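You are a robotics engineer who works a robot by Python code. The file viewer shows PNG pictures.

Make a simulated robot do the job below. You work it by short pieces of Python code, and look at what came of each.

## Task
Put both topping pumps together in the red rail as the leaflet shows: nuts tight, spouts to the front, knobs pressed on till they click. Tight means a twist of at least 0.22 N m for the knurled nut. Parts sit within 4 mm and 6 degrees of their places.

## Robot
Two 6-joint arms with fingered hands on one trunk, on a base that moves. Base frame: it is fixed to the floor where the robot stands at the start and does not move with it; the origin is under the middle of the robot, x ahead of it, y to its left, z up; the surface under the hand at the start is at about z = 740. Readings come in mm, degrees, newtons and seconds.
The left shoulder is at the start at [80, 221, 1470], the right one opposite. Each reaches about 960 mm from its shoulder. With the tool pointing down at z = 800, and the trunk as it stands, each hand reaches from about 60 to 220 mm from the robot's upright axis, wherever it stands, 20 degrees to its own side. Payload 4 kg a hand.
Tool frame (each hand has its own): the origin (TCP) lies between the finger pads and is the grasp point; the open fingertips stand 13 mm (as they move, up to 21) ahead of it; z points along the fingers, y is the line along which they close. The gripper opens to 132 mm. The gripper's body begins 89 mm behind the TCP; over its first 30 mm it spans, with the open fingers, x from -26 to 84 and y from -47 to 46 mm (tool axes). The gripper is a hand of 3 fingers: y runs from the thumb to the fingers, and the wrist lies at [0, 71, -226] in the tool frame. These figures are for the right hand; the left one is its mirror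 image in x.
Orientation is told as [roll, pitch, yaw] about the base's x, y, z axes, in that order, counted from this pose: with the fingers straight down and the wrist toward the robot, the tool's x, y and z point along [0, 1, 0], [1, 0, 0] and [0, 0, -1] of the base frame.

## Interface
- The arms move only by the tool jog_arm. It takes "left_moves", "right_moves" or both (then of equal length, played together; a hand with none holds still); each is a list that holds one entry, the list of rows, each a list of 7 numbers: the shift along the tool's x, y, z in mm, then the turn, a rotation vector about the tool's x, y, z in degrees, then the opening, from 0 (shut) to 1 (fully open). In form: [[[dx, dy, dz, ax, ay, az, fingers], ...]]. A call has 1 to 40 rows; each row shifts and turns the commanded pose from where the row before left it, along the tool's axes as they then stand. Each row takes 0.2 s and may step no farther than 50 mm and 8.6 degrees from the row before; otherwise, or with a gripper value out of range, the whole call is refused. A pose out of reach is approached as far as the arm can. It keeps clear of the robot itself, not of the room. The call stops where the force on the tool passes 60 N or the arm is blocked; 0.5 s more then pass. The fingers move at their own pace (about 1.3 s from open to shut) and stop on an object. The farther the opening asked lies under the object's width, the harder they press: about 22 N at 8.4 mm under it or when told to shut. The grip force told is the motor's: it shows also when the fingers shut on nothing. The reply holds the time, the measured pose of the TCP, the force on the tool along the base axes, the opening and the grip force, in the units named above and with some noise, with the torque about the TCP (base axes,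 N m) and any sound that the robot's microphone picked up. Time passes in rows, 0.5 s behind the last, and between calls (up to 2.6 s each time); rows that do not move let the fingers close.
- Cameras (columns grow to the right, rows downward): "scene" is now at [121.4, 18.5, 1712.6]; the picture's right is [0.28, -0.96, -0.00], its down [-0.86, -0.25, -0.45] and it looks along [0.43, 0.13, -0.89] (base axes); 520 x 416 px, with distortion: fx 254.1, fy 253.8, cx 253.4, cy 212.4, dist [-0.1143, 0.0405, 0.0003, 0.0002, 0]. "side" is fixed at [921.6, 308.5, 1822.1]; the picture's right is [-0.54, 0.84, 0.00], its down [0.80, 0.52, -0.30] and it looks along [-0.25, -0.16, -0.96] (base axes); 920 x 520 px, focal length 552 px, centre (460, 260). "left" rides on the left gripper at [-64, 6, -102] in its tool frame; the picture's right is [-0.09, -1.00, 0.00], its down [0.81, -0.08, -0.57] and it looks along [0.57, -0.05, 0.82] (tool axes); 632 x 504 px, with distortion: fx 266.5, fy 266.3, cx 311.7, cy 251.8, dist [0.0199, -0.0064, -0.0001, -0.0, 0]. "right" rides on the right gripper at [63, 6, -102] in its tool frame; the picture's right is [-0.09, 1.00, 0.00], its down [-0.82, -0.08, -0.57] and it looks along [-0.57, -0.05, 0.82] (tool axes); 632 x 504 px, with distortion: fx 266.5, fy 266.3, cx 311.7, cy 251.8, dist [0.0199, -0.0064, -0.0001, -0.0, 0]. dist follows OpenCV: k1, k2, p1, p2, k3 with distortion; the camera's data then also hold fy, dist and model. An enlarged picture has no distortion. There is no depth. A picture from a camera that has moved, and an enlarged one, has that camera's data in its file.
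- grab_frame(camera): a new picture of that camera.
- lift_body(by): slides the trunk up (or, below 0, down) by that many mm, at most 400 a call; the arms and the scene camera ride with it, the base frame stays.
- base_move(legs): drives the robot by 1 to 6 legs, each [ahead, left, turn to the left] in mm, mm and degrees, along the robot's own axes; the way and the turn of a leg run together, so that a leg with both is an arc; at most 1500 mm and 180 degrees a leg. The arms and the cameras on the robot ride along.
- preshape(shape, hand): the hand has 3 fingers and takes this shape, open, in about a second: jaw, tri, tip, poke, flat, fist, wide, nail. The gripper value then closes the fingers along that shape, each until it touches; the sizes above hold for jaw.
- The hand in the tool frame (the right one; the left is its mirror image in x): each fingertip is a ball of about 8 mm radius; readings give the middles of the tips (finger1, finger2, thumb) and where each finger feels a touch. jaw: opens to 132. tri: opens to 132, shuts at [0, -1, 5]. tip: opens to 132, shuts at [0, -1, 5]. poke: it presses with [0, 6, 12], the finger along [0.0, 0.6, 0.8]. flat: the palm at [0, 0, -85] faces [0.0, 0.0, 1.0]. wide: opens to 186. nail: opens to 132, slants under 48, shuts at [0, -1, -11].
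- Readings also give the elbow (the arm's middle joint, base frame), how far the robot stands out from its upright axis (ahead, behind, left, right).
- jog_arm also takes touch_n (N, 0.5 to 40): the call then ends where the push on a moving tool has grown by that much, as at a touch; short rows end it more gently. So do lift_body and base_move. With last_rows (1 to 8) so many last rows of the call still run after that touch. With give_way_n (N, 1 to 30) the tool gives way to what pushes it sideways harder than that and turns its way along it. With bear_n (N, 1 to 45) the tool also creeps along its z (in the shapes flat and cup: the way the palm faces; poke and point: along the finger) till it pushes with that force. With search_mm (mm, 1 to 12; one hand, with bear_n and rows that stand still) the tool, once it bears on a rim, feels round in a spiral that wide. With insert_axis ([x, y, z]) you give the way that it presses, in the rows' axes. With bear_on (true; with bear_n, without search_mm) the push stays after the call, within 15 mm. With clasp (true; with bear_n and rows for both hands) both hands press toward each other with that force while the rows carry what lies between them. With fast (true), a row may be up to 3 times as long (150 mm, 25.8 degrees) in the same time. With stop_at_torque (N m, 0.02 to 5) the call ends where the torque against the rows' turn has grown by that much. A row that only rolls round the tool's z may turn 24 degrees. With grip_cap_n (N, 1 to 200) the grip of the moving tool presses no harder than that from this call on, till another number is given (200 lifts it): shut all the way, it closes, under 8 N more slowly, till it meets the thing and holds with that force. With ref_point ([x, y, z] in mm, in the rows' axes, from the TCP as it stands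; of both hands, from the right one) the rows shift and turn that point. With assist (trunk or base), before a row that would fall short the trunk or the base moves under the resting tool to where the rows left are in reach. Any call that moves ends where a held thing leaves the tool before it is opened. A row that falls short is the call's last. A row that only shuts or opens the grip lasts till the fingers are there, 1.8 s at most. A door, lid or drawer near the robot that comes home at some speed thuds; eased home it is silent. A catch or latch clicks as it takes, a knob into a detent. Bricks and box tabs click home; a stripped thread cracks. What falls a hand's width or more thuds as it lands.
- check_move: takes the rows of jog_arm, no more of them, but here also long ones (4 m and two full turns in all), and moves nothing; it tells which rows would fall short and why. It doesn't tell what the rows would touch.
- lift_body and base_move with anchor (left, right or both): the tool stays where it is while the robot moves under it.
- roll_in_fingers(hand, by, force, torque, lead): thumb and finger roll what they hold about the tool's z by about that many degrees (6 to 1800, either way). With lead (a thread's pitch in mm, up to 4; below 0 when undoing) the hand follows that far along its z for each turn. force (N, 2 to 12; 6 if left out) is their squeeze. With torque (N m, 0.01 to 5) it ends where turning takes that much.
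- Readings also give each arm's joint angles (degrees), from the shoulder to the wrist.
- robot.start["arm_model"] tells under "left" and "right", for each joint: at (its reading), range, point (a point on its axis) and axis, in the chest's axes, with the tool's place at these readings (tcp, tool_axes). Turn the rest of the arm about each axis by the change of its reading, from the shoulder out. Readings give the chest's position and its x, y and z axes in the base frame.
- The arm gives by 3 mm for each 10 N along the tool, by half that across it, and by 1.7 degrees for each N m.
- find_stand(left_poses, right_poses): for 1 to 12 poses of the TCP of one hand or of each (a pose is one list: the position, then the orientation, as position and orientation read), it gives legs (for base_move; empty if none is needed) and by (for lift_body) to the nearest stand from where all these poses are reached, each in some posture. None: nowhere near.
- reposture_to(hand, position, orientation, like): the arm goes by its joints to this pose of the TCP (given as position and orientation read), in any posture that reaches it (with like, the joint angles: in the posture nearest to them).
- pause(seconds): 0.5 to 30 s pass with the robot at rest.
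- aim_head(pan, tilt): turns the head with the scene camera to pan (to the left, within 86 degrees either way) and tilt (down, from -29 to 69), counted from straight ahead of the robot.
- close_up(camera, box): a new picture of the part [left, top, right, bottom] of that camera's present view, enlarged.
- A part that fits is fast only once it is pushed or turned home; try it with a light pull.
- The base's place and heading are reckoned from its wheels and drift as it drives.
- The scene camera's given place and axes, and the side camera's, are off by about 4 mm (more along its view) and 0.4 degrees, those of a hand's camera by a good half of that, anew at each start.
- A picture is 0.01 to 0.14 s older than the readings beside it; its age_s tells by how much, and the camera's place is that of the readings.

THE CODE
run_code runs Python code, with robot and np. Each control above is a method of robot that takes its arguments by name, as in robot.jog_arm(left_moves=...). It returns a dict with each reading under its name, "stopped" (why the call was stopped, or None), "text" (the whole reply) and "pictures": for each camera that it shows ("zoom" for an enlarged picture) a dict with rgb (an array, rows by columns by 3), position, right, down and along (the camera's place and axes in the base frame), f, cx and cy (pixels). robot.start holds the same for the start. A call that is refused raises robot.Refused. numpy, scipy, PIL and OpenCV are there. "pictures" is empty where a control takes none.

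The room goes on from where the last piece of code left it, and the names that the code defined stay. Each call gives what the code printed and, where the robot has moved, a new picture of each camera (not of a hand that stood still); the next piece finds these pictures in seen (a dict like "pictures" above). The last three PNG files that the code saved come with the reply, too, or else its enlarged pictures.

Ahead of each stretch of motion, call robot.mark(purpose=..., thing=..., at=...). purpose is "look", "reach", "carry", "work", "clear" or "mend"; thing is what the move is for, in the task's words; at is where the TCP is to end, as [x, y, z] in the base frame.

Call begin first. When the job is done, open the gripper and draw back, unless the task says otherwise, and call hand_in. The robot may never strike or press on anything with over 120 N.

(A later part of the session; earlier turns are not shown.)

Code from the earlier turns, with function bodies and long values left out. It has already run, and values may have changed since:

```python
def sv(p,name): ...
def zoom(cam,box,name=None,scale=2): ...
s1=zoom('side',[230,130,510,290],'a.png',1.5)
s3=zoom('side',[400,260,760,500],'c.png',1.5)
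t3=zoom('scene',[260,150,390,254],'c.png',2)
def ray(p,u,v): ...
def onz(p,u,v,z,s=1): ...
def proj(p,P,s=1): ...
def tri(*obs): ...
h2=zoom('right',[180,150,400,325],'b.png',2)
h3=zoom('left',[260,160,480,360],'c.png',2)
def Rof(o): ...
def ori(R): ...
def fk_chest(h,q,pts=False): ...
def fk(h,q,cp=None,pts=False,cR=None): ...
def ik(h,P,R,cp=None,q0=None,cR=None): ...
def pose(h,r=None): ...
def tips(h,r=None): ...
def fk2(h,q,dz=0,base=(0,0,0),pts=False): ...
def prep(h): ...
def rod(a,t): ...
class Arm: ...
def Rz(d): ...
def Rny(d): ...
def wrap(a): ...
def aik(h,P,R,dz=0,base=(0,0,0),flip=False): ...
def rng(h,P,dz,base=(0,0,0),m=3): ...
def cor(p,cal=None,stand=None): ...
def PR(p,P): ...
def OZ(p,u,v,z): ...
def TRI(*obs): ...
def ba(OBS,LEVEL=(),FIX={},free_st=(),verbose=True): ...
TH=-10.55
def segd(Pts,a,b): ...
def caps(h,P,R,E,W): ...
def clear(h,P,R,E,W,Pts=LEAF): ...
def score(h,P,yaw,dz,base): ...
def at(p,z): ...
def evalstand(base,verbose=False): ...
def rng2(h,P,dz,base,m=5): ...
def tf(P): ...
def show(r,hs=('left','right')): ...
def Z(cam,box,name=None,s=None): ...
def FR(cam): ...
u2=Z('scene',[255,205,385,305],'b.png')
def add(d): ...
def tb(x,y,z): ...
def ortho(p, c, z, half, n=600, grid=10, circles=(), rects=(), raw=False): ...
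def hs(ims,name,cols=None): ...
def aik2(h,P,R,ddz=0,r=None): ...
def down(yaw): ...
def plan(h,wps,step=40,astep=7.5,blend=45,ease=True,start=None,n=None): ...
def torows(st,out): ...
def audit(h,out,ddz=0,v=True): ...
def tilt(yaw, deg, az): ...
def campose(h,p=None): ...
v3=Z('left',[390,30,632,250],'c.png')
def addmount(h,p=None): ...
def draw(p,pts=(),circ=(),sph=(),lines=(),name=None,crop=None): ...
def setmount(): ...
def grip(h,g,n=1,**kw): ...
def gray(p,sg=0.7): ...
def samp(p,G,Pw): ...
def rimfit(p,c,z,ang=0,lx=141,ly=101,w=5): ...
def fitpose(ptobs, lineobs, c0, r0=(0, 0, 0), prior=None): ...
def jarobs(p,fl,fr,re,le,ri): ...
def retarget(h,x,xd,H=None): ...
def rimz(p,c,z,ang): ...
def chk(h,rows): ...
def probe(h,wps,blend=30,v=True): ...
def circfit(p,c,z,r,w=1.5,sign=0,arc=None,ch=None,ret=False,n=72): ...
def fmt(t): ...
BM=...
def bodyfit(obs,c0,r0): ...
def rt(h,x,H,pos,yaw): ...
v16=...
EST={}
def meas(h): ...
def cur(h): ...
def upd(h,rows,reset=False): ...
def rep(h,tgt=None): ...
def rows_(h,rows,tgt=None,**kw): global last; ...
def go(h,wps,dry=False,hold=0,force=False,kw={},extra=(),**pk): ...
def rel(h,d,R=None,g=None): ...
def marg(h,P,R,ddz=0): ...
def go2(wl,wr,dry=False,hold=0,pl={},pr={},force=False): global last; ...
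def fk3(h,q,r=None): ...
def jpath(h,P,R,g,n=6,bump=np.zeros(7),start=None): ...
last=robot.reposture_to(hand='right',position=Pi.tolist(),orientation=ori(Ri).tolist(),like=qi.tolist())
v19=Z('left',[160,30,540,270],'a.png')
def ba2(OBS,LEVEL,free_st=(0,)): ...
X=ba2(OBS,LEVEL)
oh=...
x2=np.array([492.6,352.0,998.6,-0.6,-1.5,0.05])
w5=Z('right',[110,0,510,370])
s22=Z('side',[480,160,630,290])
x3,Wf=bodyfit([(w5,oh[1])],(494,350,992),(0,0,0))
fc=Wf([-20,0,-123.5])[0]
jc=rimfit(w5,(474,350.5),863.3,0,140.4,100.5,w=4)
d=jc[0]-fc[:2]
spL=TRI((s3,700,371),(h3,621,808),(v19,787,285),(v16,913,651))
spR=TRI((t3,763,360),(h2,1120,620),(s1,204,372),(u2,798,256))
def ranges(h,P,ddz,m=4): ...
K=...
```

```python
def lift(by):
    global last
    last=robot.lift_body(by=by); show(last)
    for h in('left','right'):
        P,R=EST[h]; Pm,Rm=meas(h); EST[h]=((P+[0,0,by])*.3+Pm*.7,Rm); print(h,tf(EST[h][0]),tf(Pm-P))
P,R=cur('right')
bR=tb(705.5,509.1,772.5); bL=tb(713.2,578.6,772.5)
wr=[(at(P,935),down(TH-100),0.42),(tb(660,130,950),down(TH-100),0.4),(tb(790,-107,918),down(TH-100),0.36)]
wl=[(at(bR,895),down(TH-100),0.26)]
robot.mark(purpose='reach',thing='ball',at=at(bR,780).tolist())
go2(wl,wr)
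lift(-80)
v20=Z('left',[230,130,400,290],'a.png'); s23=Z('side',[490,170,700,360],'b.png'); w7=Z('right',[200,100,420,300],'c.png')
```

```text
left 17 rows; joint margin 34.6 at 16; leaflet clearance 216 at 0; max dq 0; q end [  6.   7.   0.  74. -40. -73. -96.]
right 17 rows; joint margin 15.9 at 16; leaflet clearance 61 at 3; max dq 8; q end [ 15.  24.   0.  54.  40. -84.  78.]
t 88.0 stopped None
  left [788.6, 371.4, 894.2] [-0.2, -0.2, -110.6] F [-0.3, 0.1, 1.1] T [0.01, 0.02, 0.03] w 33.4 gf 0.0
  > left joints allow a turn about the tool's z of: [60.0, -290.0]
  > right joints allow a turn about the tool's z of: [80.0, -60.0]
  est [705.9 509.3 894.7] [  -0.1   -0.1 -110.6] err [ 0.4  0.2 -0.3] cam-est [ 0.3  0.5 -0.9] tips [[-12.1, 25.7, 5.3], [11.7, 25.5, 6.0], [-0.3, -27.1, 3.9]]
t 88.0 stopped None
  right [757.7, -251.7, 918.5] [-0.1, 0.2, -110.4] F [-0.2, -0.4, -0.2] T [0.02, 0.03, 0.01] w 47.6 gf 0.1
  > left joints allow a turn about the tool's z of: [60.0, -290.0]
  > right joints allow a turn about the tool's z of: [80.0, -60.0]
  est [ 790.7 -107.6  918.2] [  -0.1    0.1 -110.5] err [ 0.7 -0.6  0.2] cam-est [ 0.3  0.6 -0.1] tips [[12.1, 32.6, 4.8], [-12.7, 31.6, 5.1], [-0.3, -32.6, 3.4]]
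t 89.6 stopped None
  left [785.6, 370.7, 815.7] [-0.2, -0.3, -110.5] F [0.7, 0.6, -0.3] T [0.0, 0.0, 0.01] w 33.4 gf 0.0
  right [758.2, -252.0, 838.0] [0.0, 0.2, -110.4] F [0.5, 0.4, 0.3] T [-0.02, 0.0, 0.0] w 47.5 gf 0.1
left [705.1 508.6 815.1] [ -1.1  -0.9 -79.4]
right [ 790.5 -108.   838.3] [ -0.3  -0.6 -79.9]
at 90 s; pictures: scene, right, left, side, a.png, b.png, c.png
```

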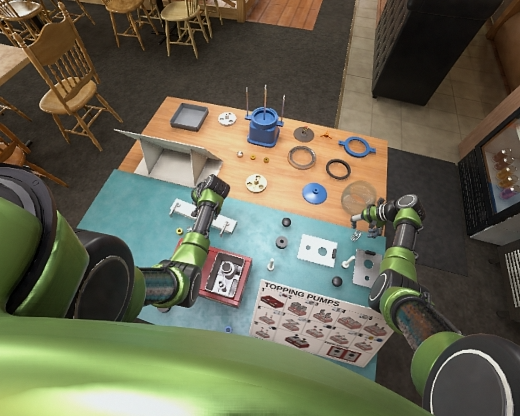

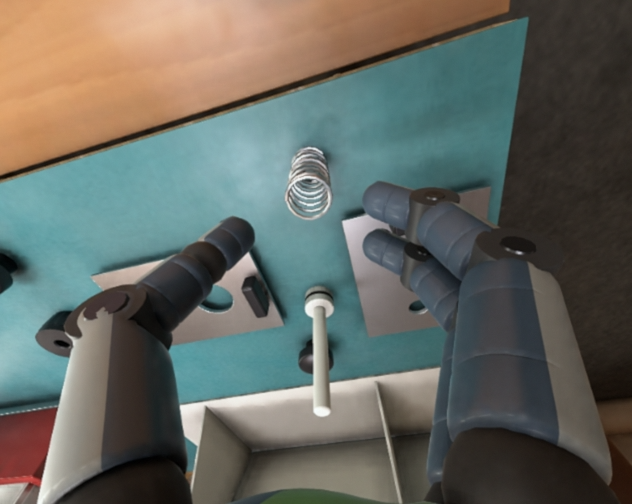

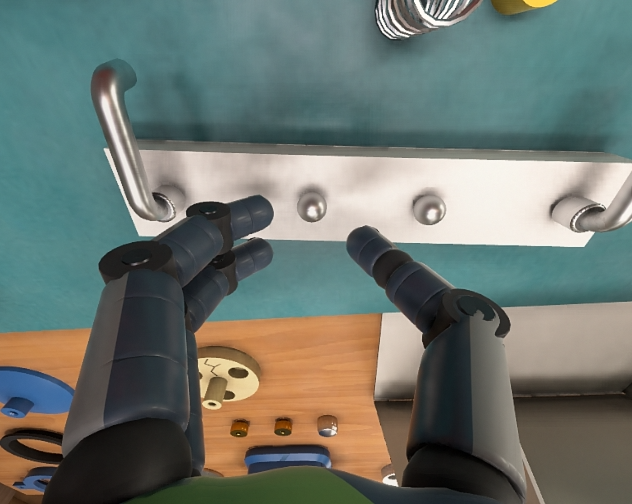

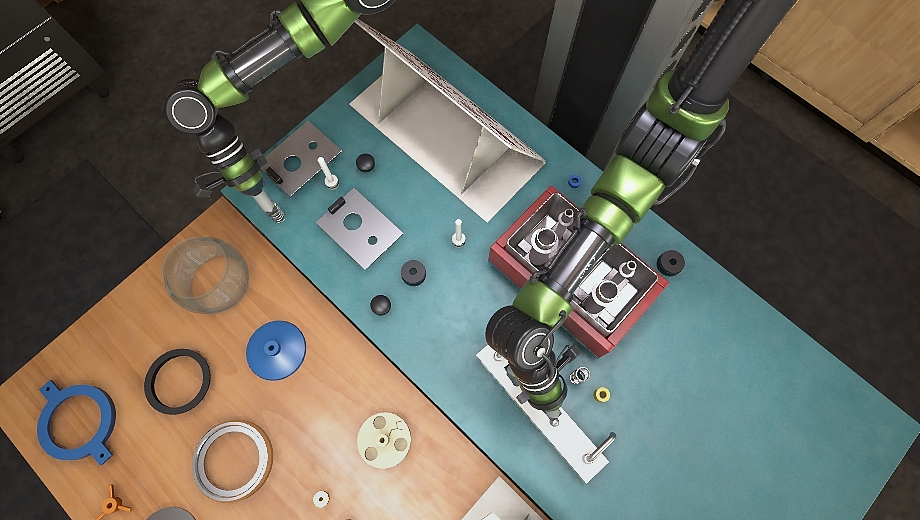

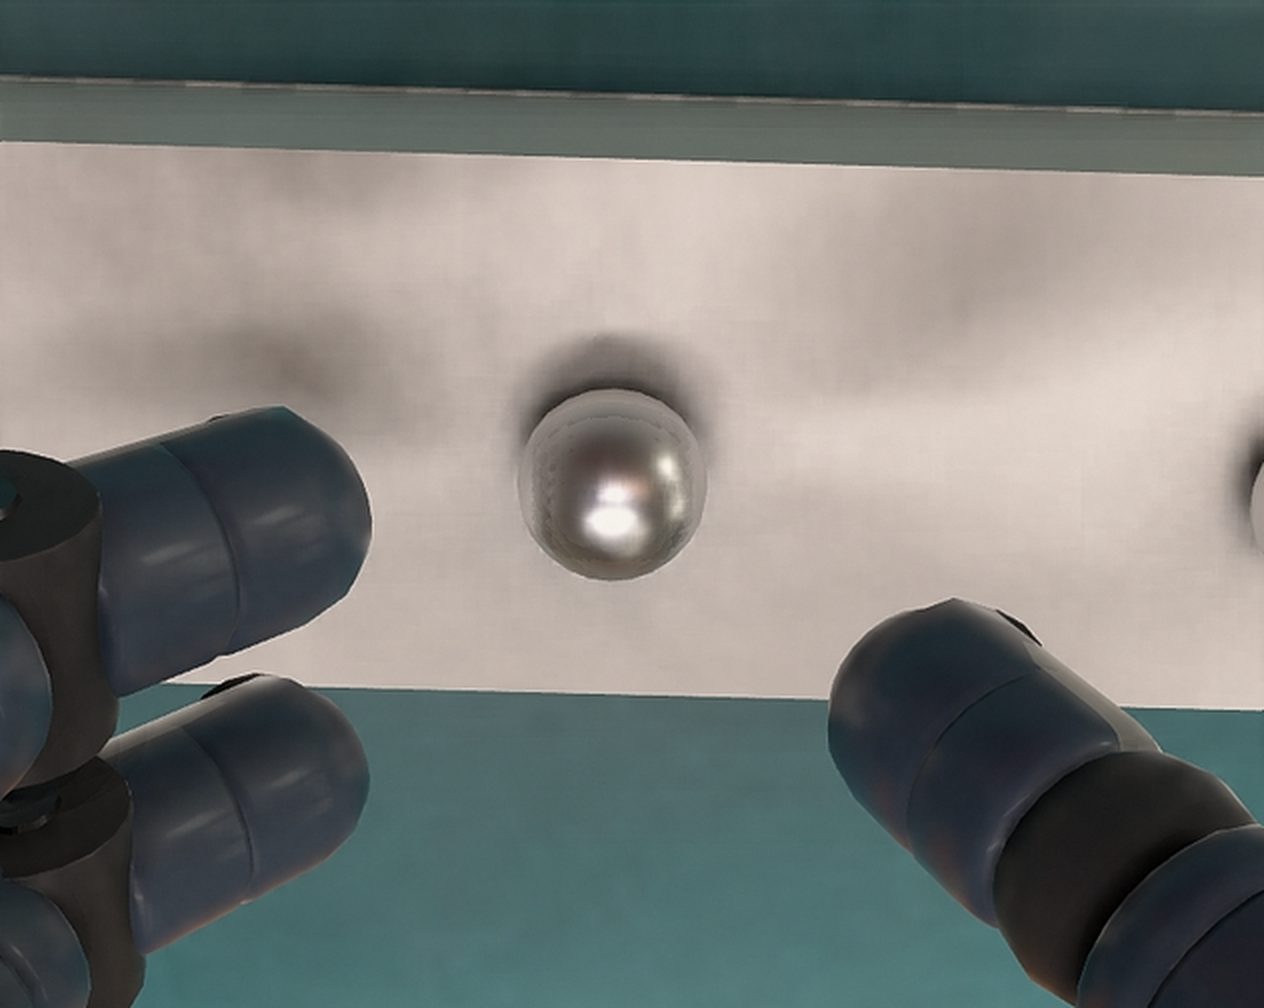

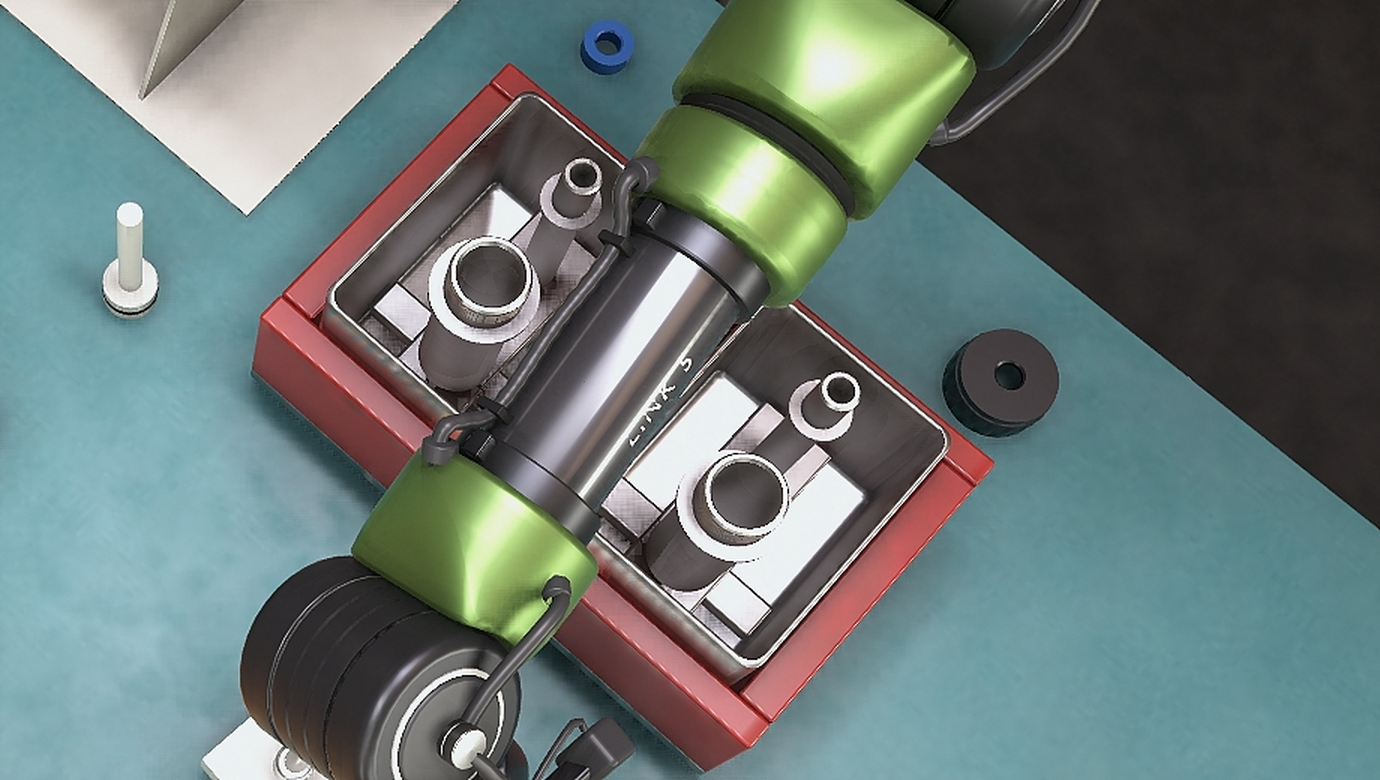

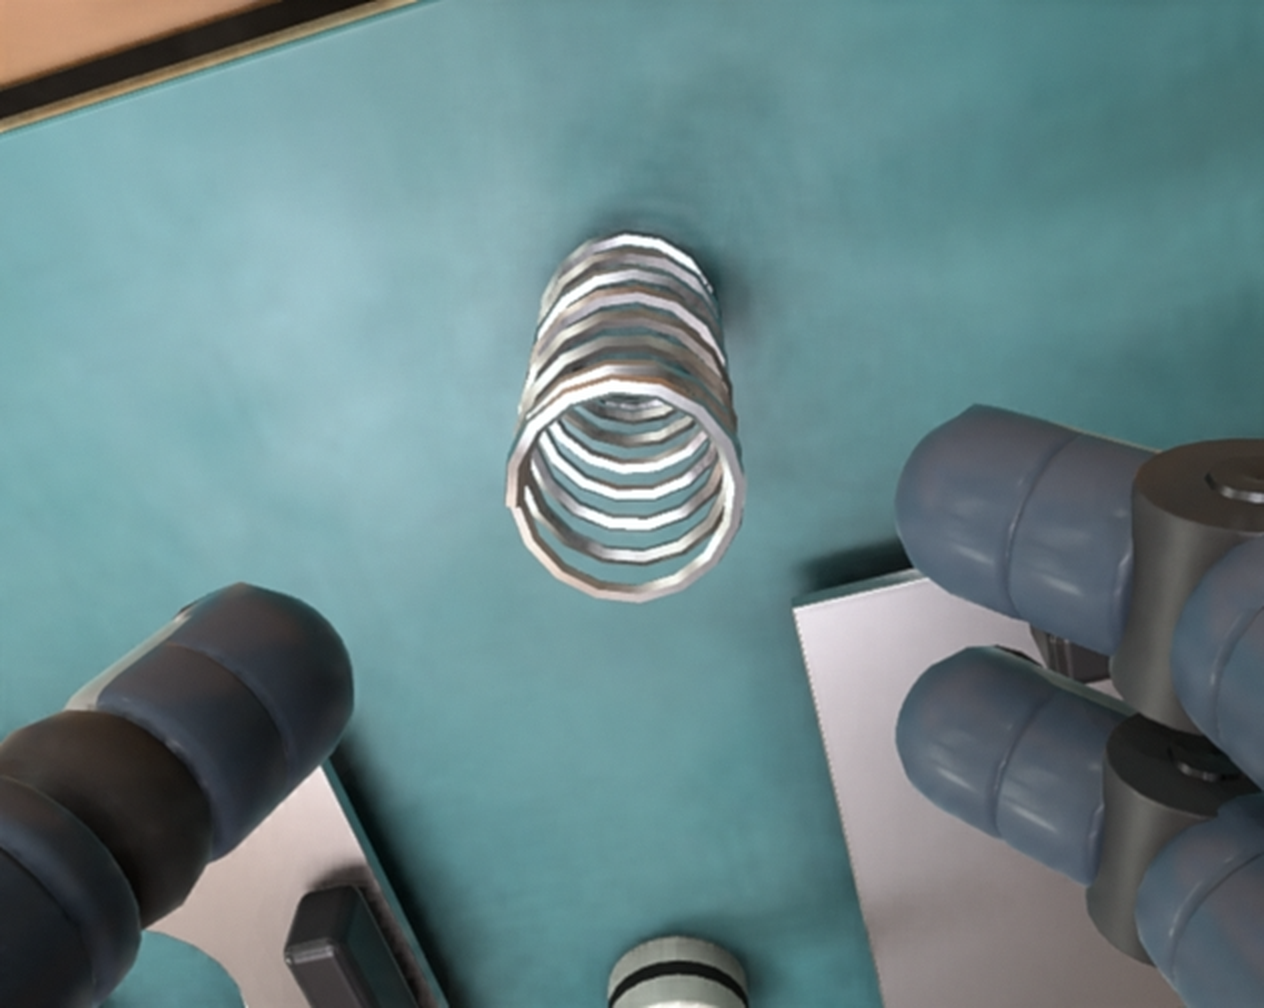

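```python
q=cor(v20); o,d=ray(q,612.5/2,484/2); a=np.mean([np.arccos(ray(q,u/2,v/2)[1]@d) for u,v in((518,484),(707,484),(612,388),(612,580))])
b=o+d*9/np.sin(a); print('ball by size',tf(b),'on z',tf(OZ(v20,612.5,484,772.5)),'cam-est',tf(campose('left')[0]-cur('left')[0]))
for n,(uv,uv2,uv3) in dict(cR=((490,274),None,None),cL=((746,493),None,None)).items():
    c=tf(OZ(s23,*uv,885.8)); print(n,c,fmt(circfit(s23,c,885.8,15.3,sign=1)))
for n,uv in dict(tR=(583,176),tL=(839,391)).items():
    c=tf(OZ(s23,*uv,894.5)); print(n,c,fmt(circfit(s23,c,894.5,6,sign=1)))
def fix(h,Pw): # point measured by this hand's camera at the present pose -> frame of the pose estimate
    return np.asarray(Pw)-(campose(h)[0]-cur(h)[0])
B=fix('left',OZ(v20,612.5,484,772.5)); R=cur('left')[1]; R=down(TH-100)
go('left',[(at(B,779.3)-2.0*R[:,1],R,0.24)],step=12,kw=dict(touch_n=2.5))
```

```text
ball by size [706.3 509.1 771.6] on z [705.9 509.2 772.5] cam-est [-0.1 -0.2 -0.2]
cR [492.9 349.3 885.8] (492.7, 349.8) r 15.65 n 56
cL [493.7 493.4 885.8] (493.6, 493.8) r 15.60 n 65
tR [433.  350.4 894.5] (432.6, 350.2) r 6.05 n 57
tL [434.4 494.  894.5] (433.6, 494.6) r 6.02 n 67
left 5 rows; joint margin 25.3 at 4; leaflet clearance 169 at 4; max dq 3; q end [  6.   9.   0.  65. -42. -68. -92.]
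t 92.0 stopped stopped in row 5 (left hand): the force on the tool changed by as much as was asked; the commanded pose now lies on the row's line, as far along as the tool got
  left [789.1, 372.8, 780.5] [0.2, 0.0, -110.7] F [0.4, -0.1, 0.3] T [0.04, 0.04, -0.02] w 30.6 gf 0.1
  > left joints allow a turn about the tool's z of: [60.0, -290.0]
  > stopped in row 5 (left hand): the force on the tool changed by as much as was asked; the commanded pose now lies on the row's line, as far along as the tool got
  est [707.3 511.1 780.8] [   0.2   -0.1 -110.7] err [ 0.9 -0.3  1.5] cam-est [-0.2  0.1  0.3] tips [[-11.7, 23.5, 5.8], [11.7, 24.2, 5.9], [0.2, -25.5, 4.8]]
at 92 s; pictures: scene, left, side
```

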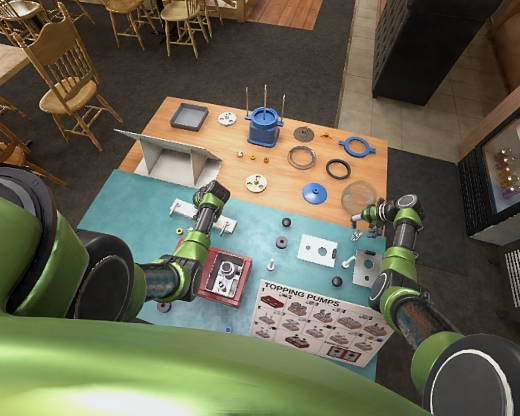

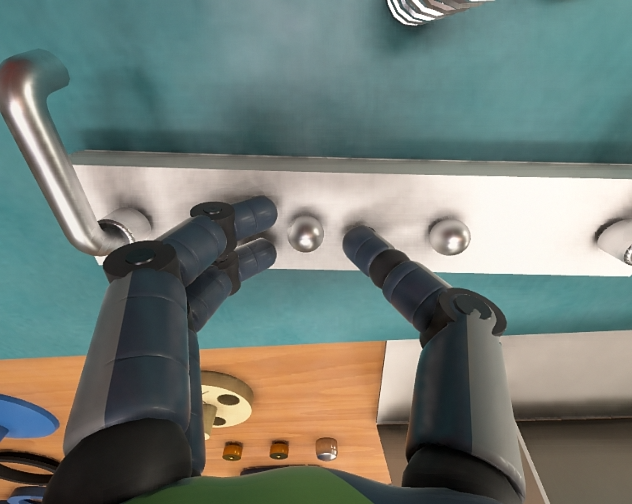

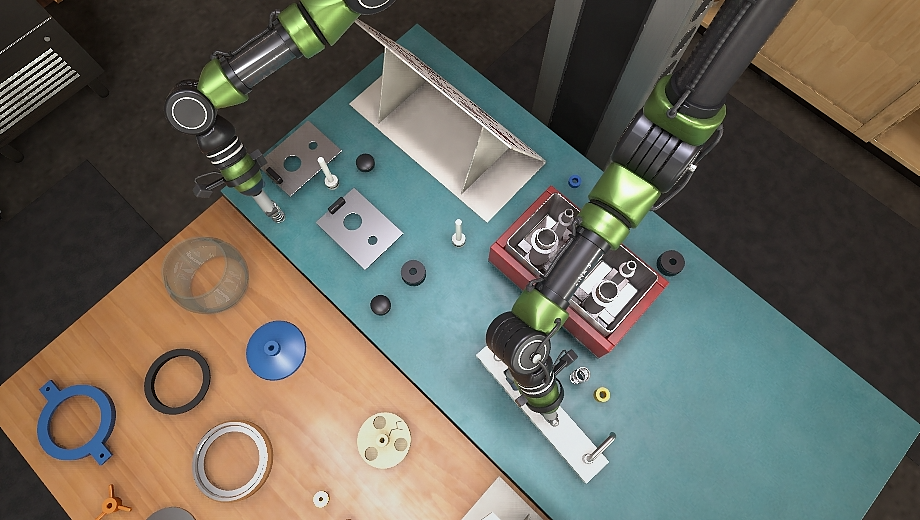

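```python
def intool(h,Pw):
    P,R=campose(h); return R.T@(np.asarray(Pw)-P)
p=FR('left'); print('ball in tool',intool('left',OZ(p,306,232.5,772.3)))
P,R=cur('left')
go('left',[(P+tb(-0.8,0,-0.3),None,0.24)],extra=[[0,0,0,0,0,0,0.0]],kw=dict(grip_cap_n=7))
robot.mark(purpose='carry',thing='ball',at=tb(493,351,903).tolist())
rows_('left',[[0,0,-4,0,0,0,0],[0,0,-7,0,0,0,0],[0,0,-5,0,0,0,0]])
v21=Z('left',[230,150,400,310],'a.png')
```

```text
ball in tool [-1.1  2.   8.7]
left 1 rows; joint margin 26.2 at 0; leaflet clearance 169 at 0; max dq 0; q end [  6.   9.   0.  66. -42. -68. -92.]
t 93.1 stopped None
  left [789.4, 374.2, 781.4] [0.2, 0.1, -110.7] F [-0.1, -0.7, 2.5] T [-0.05, -0.03, 0.0] w 5.2 gf 5.8
  > left_touch: [[-7.6, 9.9, 8.8], [7.8, 9.3, 10.0], [-1.4, -8.3, 8.2]]
  > left joints allow a turn about the tool's z of: [60.0, -290.0]
  est [706.8 511.5 780.8] [   0.2   -0.  -110.7] err [0.3 0.4 0.4] cam-est [0.9 1.  1.3] tips [[-11.8, 12.7, 6.3], [11.7, 11.9, 6.0], [0.0, -13.4, 4.9]]
t 94.2 stopped None
  left [787.3, 374.4, 796.5] [0.2, -0.1, -110.7] F [0.4, 0.4, -0.1] T [0.01, 0.01, -0.01] w 8.7 gf 6.6
  > left_touch: [[-7.3, 9.7, 5.9], [7.1, 7.8, 5.6], [0.1, -5.9, 4.9]]
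  > left joints allow a turn about the tool's z of: [60.0, -290.0]
  est [706.3 511.5 796.7] [   0.2   -0.  -110.6]  cam-est [-1.4 -0.6 -0.7] tips [[-12.7, 12.9, 4.3], [12.3, 11.8, 5.3], [-0.6, -13.5, 4.4]]
at 94 s; pictures: scene, left, side, a.png
```

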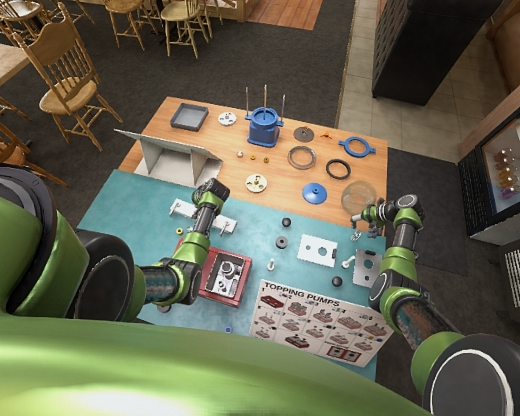

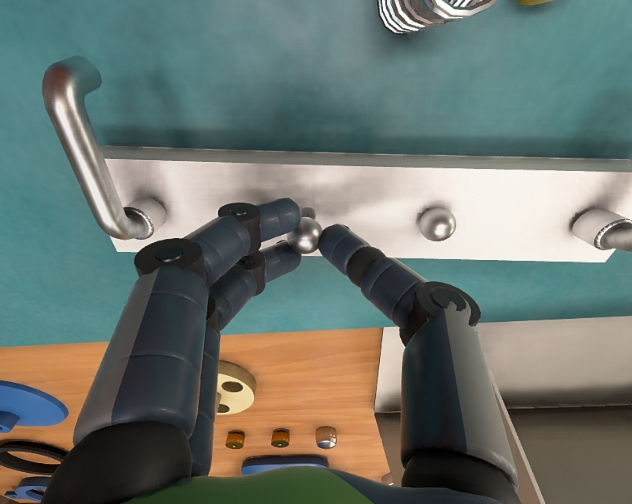

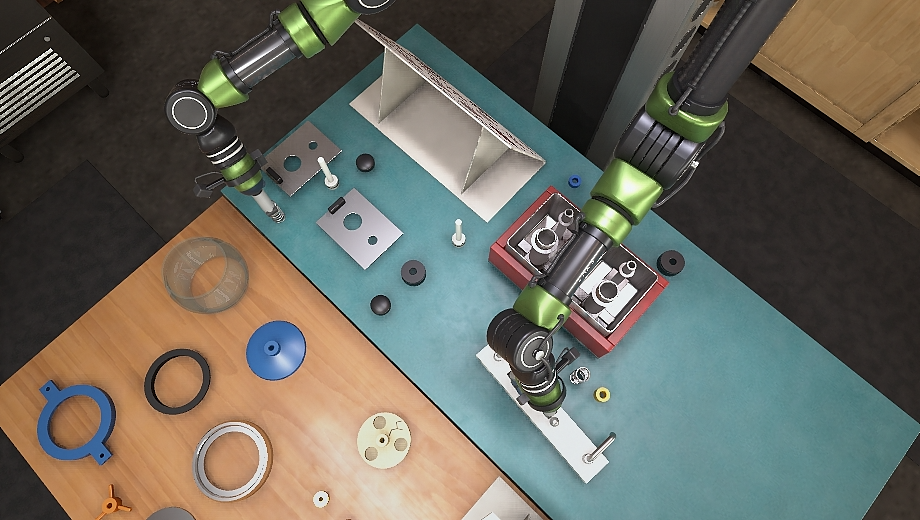

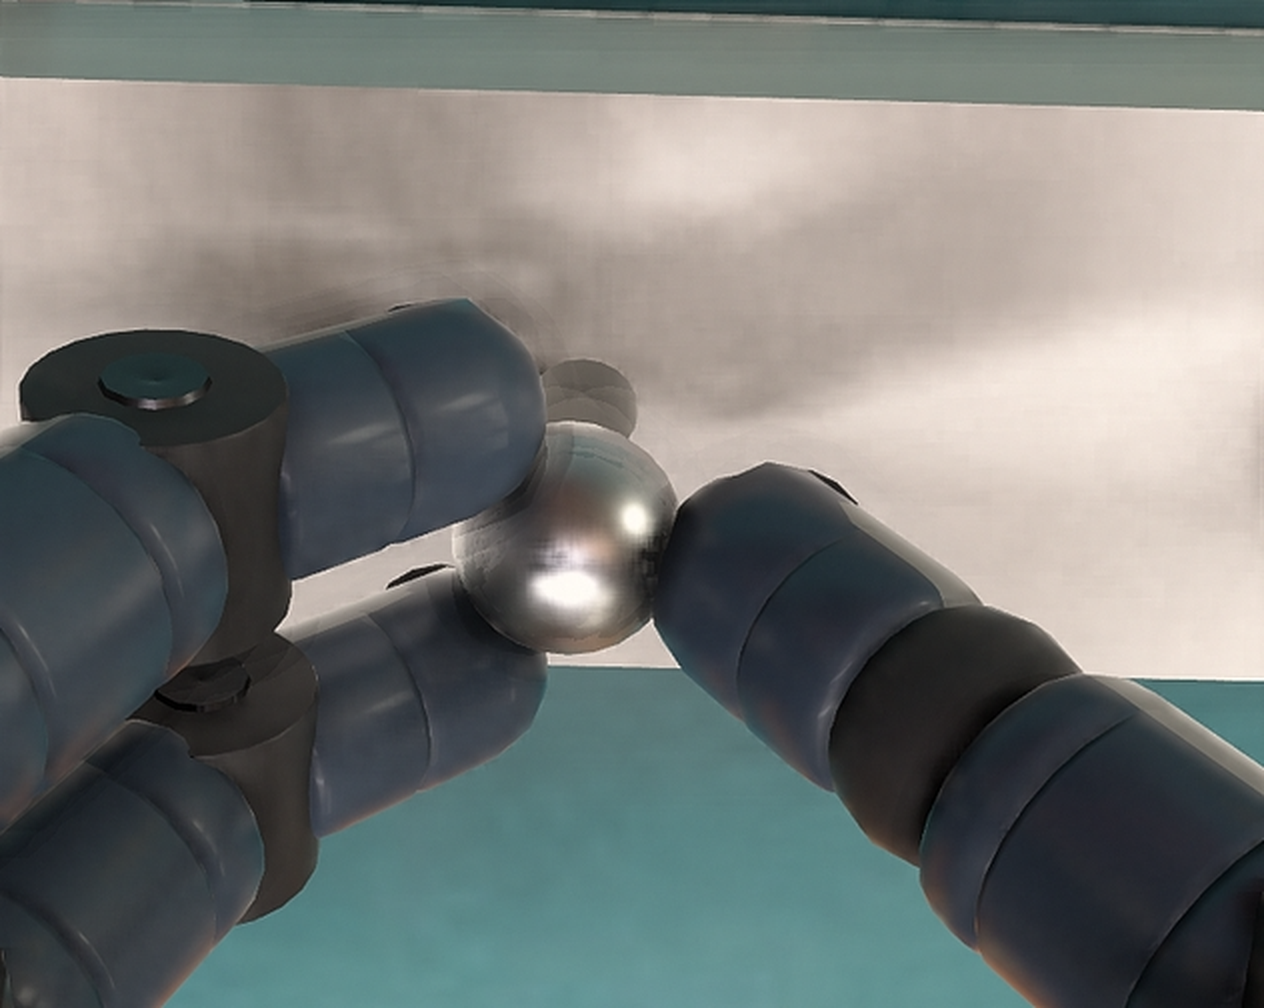

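```python
def ballfit(p,c,r):
    q=cor(p); o,d=ray(q,c[0]/2,c[1]/2); a=np.mean([np.arccos(ray(q,(c[0]+u)/2,(c[1]+v)/2)[1]@d) for u,v in((r,0),(-r,0),(0,r),(0,-r))]); return o+d*8.95/np.sin(a)
bt=intool('left',ballfit(v21,(568,538),116)); print(bt)
CR=tb(492.7,349.8,885.8); CL=tb(493.6,493.8,885.8)
R=down(TH-105); T=at(CR,903)-at(R@bt,0)
P=cur('left')[0]
go('left',[(at(P,900)+tb(-25,-15,0),None),(at(T,925)+tb(25,15,0),R),(T,R)],blend=40,step=35)
v22=Z('left',[210,130,410,310],'a.png')
c=circfit(v22,tf(CR),885.8,15.5,w=3,sign=1); print(fmt(c),'ball',tf(campose('left')[0]+campose('left')[1]@bt))
```

```text
[-0.1  2.4  7.5]
left 12 rows; joint margin 12.1 at 11; leaflet clearance 74 at 11; max dq 8; q end [ -30.  -24.    0.  118.  -40. -103.  -81.]
t 97.1 stopped None
  left [549.0, 256.4, 901.3] [-0.1, 0.5, -115.7] F [0.5, -0.1, 0.0] T [0.02, -0.01, 0.01] w 8.7 gf 7.3
  > left_touch: [[-6.9, 7.8, 6.2], [7.1, 7.7, 6.6], [0.3, -5.9, 4.6]]
  > left joints allow a turn about the tool's z of: [80.0, -20.0]
  est [492.5 352.3 901.9] [  -0.     0.4 -115.7] err [-0.9  0.2 -1.1] cam-est [-1.1 -0.2 -0.4] tips [[-11.9, 11.1, 4.8], [12.3, 11.8, 5.3], [-0.6, -13.5, 4.4]]
(492.0, 349.8) r 15.75 n 24 ball [490.7 349.9 894. ]
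at 97 s; pictures: scene, left, side, a.png
```

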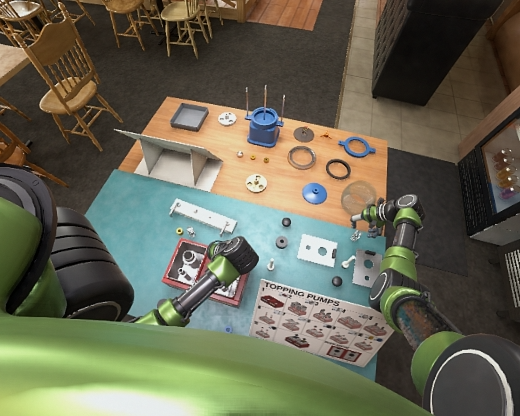

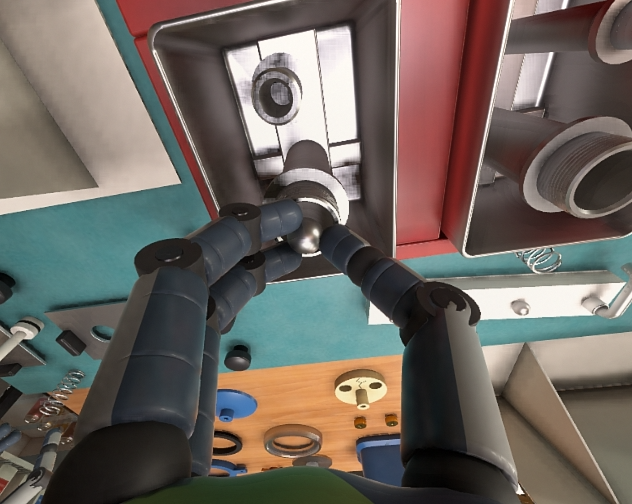

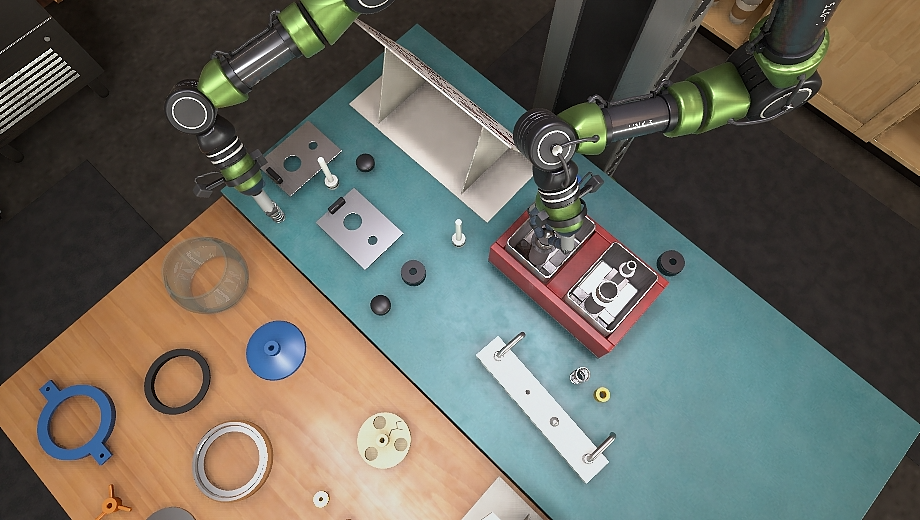

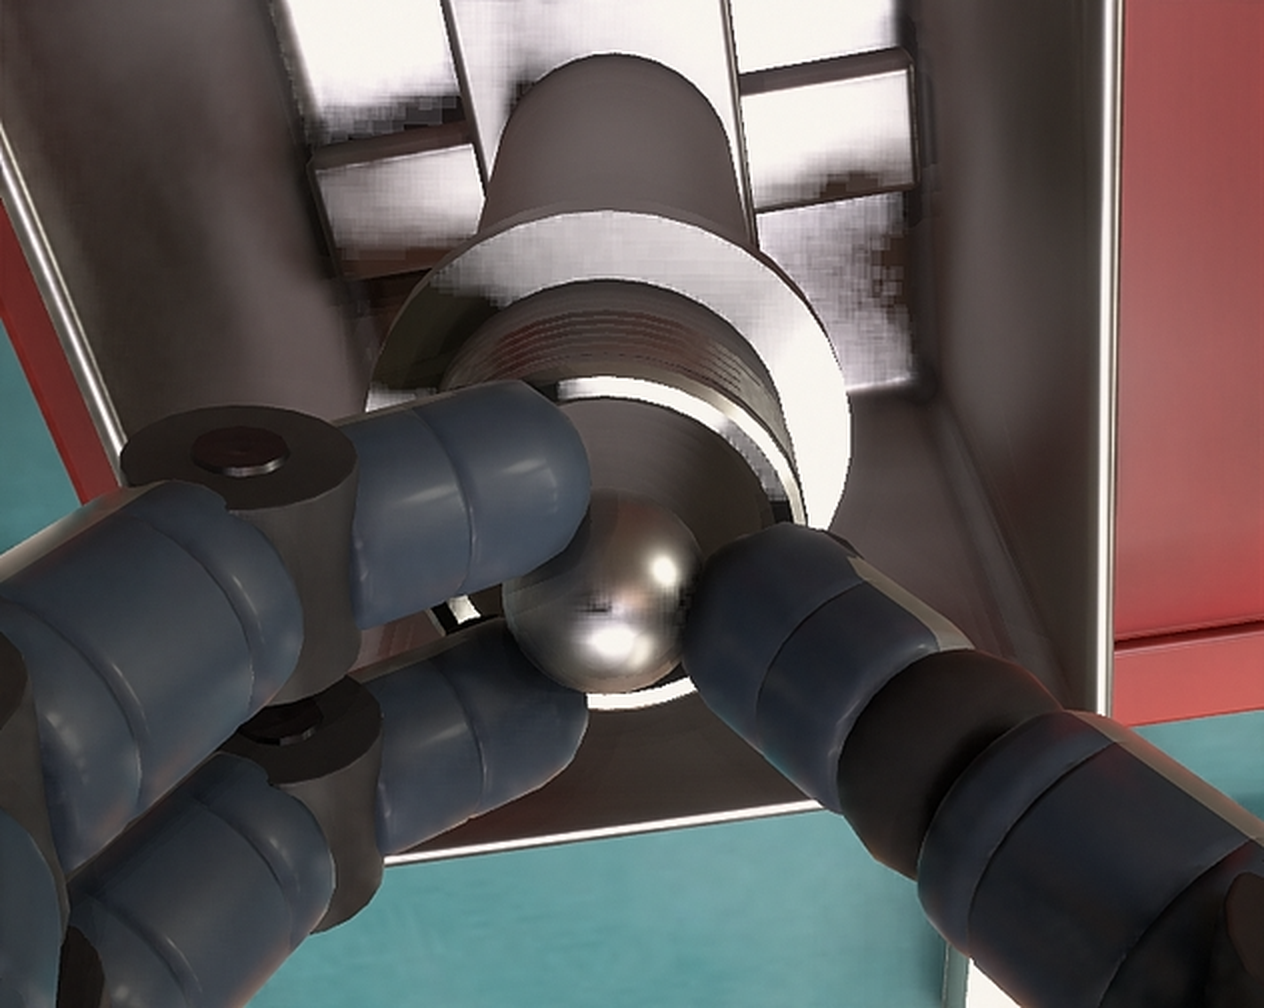

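```python
grip('left',0.24)
v23=Z('left',[210,130,410,310])
robot.mark(purpose='reach',thing='second ball',at=at(bL,781).tolist())
P=cur('left')[0]; R=down(TH-100)
go('left',[(at(P,925)+tb(20,5,0),None),(tb(640,520,890),R),(at(bL,806)-2*R[:,1],R,0.24)],blend=40,step=38)
v24=Z('left',[230,130,400,290]); s24=Z('side',[490,170,700,360],'b.png')
hs([draw(v23).resize((632,504)),draw(v24).resize((632,504))],'a.png')
```

```text
t 98.3 stopped None
  left [549.2, 256.3, 901.5] [-0.1, 0.4, -115.8] F [0.1, 0.8, 0.3] T [-0.04, 0.01, 0.04] w 31.6 gf 0.2
  > left joints allow a turn about the tool's z of: [80.0, -20.0]
  > heard: thud
  est [492.5 352.3 901.8] [  -0.1    0.4 -115.7]  cam-est [-0.8 -0.2 -0. ] tips [[-12.7, 24.2, 5.2], [13.0, 24.3, 5.3], [-0.1, -23.5, 3.3]]
left 12 rows; joint margin 11.2 at 0; leaflet clearance 85 at 0; max dq 9; q end [  15.   11.    0.   67.  -40.  -65. -102.]
t 101.3 stopped None
  left [808.3, 440.3, 806.0] [-0.1, -0.1, -110.3] F [0.2, -0.4, -0.1] T [0.01, -0.05, 0.01] w 31.7 gf 0.0
  > left joints allow a turn about the tool's z of: [50.0, -290.0]
  est [713.4 580.4 806. ] [  -0.    -0.1 -110.4] err [-0.2 -0.1 -0. ] cam-est [-0.8 -0.6 -0.1] tips [[-12.7, 24.2, 5.2], [13.0, 24.3, 5.3], [0.1, -25.0, 3.9]]
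at 101 s; pictures: scene, left, side, b.png, a.png
```

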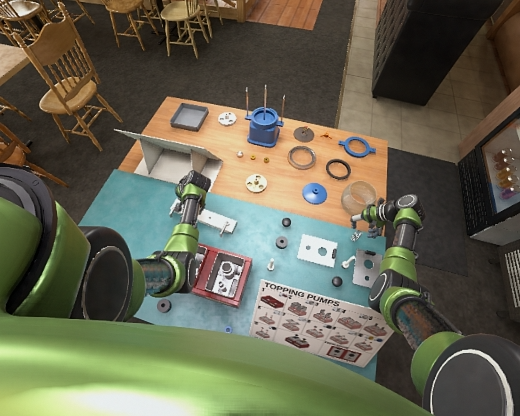

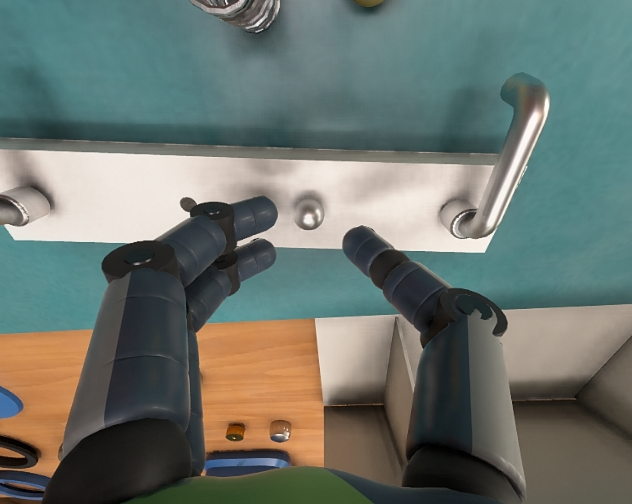

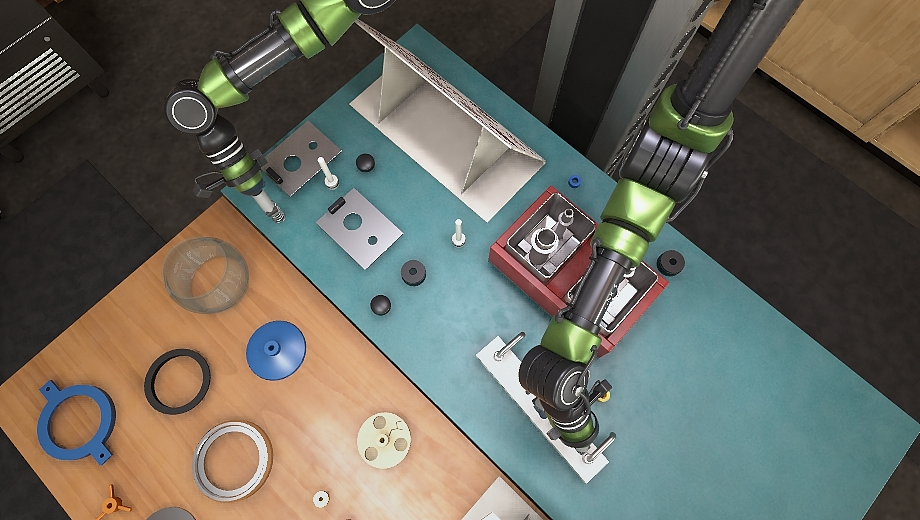

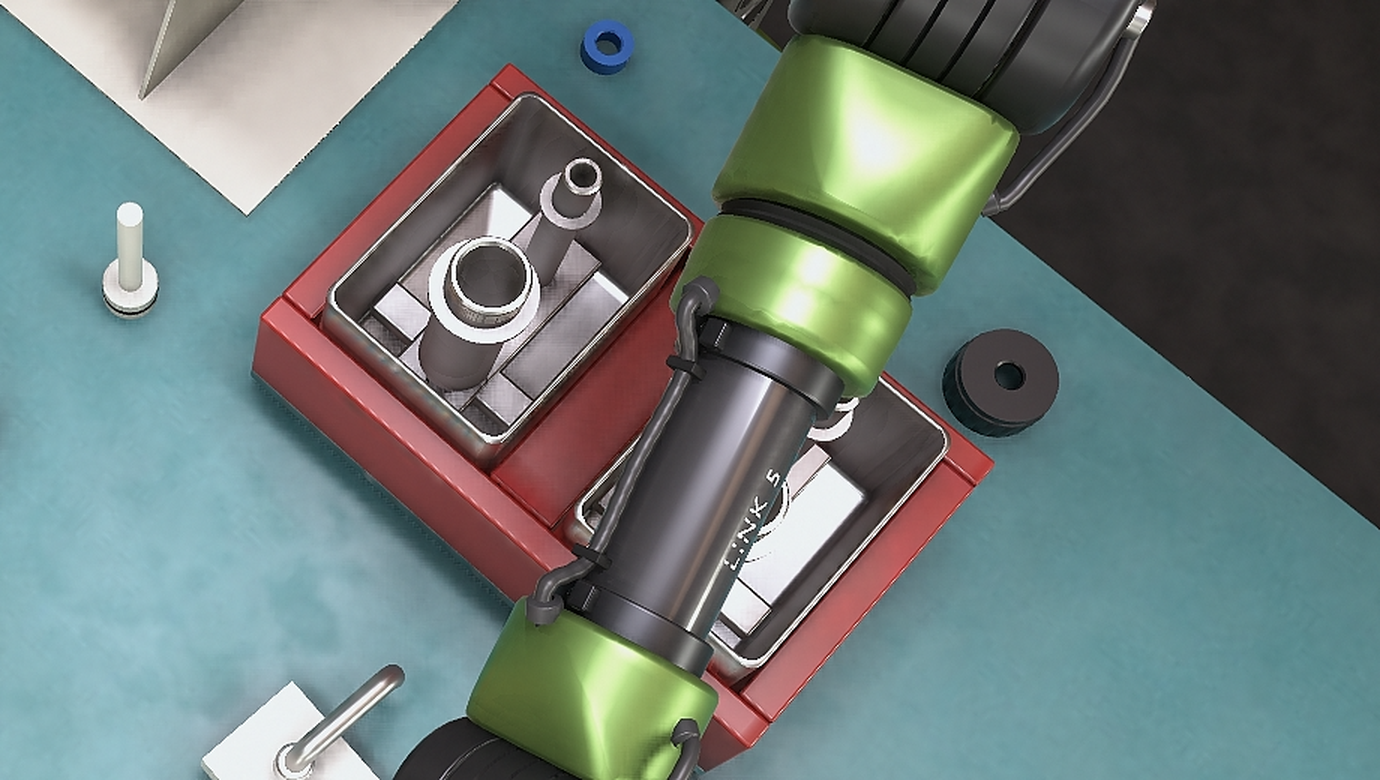

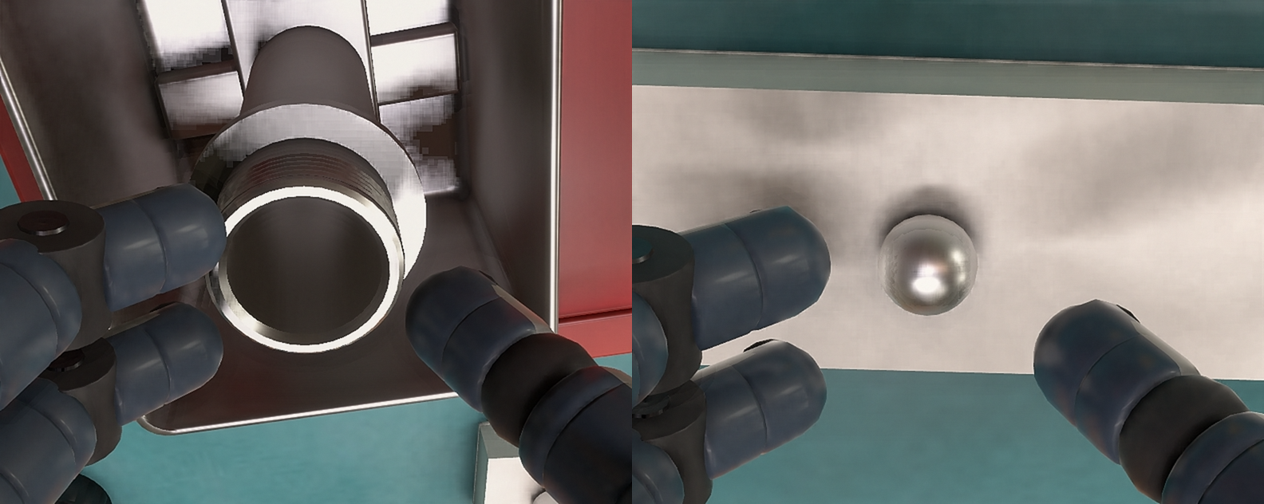

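```python
B=fix('left',OZ(v24,592,530,772.3)); print(tf(B),tf(fix('left',ballfit(v24,(592,530),100)))); R=down(TH-100)
go('left',[(at(B,780.8)-2.0*R[:,1],R,0.24)],step=10,hold=1,extra=[[0,0,0,0,0,0,0.0]])
robot.mark(purpose='carry',thing='second ball',at=tb(494,496,902).tolist())
rows_('left',[[0,0,-4,0,0,0,0],[0,0,-7,0,0,0,0],[0,0,-5,0,0,0,0]])
v25=Z('left',[230,150,400,310],'a.png')
```

```text
[714.7 579.3 772.4] [714.3 579.4 773.2]
left 5 rows; joint margin 21.4 at 4; leaflet clearance 182 at 0; max dq 2; q end [ 15.  13.   0.  61. -42. -61. -98.]
t 104.2 stopped None
  left [810.2, 441.2, 782.3] [-0.1, -0.1, -110.3] F [-0.3, 0.3, 1.0] T [0.01, 0.01, 0.01] w 9.3 gf 5.3
  > left_touch: [[-7.9, 9.2, 6.2], [5.8, 7.6, 5.8], [-0.7, -5.7, 5.4]]
  > left joints allow a turn about the tool's z of: [50.0, -80.0]
  est [715.3 581.3 781. ] [  -0.    -0.  -110.5] err [0.2 0.  0.2] cam-est [ 0.6 -0.7 -0.2] tips [[-12.3, 14.7, 6.0], [11.7, 9.6, 5.6], [0.3, -12.1, 3.1]]
t 105.4 stopped None
  left [809.2, 441.4, 797.7] [-0.1, -0.2, -110.3] F [-0.3, 0.9, -0.1] T [0.03, -0.04, 0.0] w 8.0 gf 6.3
  > left_touch: [[-7.1, 9.5, 5.4], [5.8, 6.6, 5.6], [-1.5, -4.4, 5.5]]
  > left joints allow a turn about the tool's z of: [50.0, -290.0]
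  est [715.2 581.5 797.1] [  -0.    -0.1 -110.4]  cam-est [ 0.   0.4 -0.4] tips [[-12.3, 15.1, 5.9], [11.7, 9.6, 5.6], [0.3, -12.1, 3.1]]
at 105 s; pictures: scene, left, side, a.png
```

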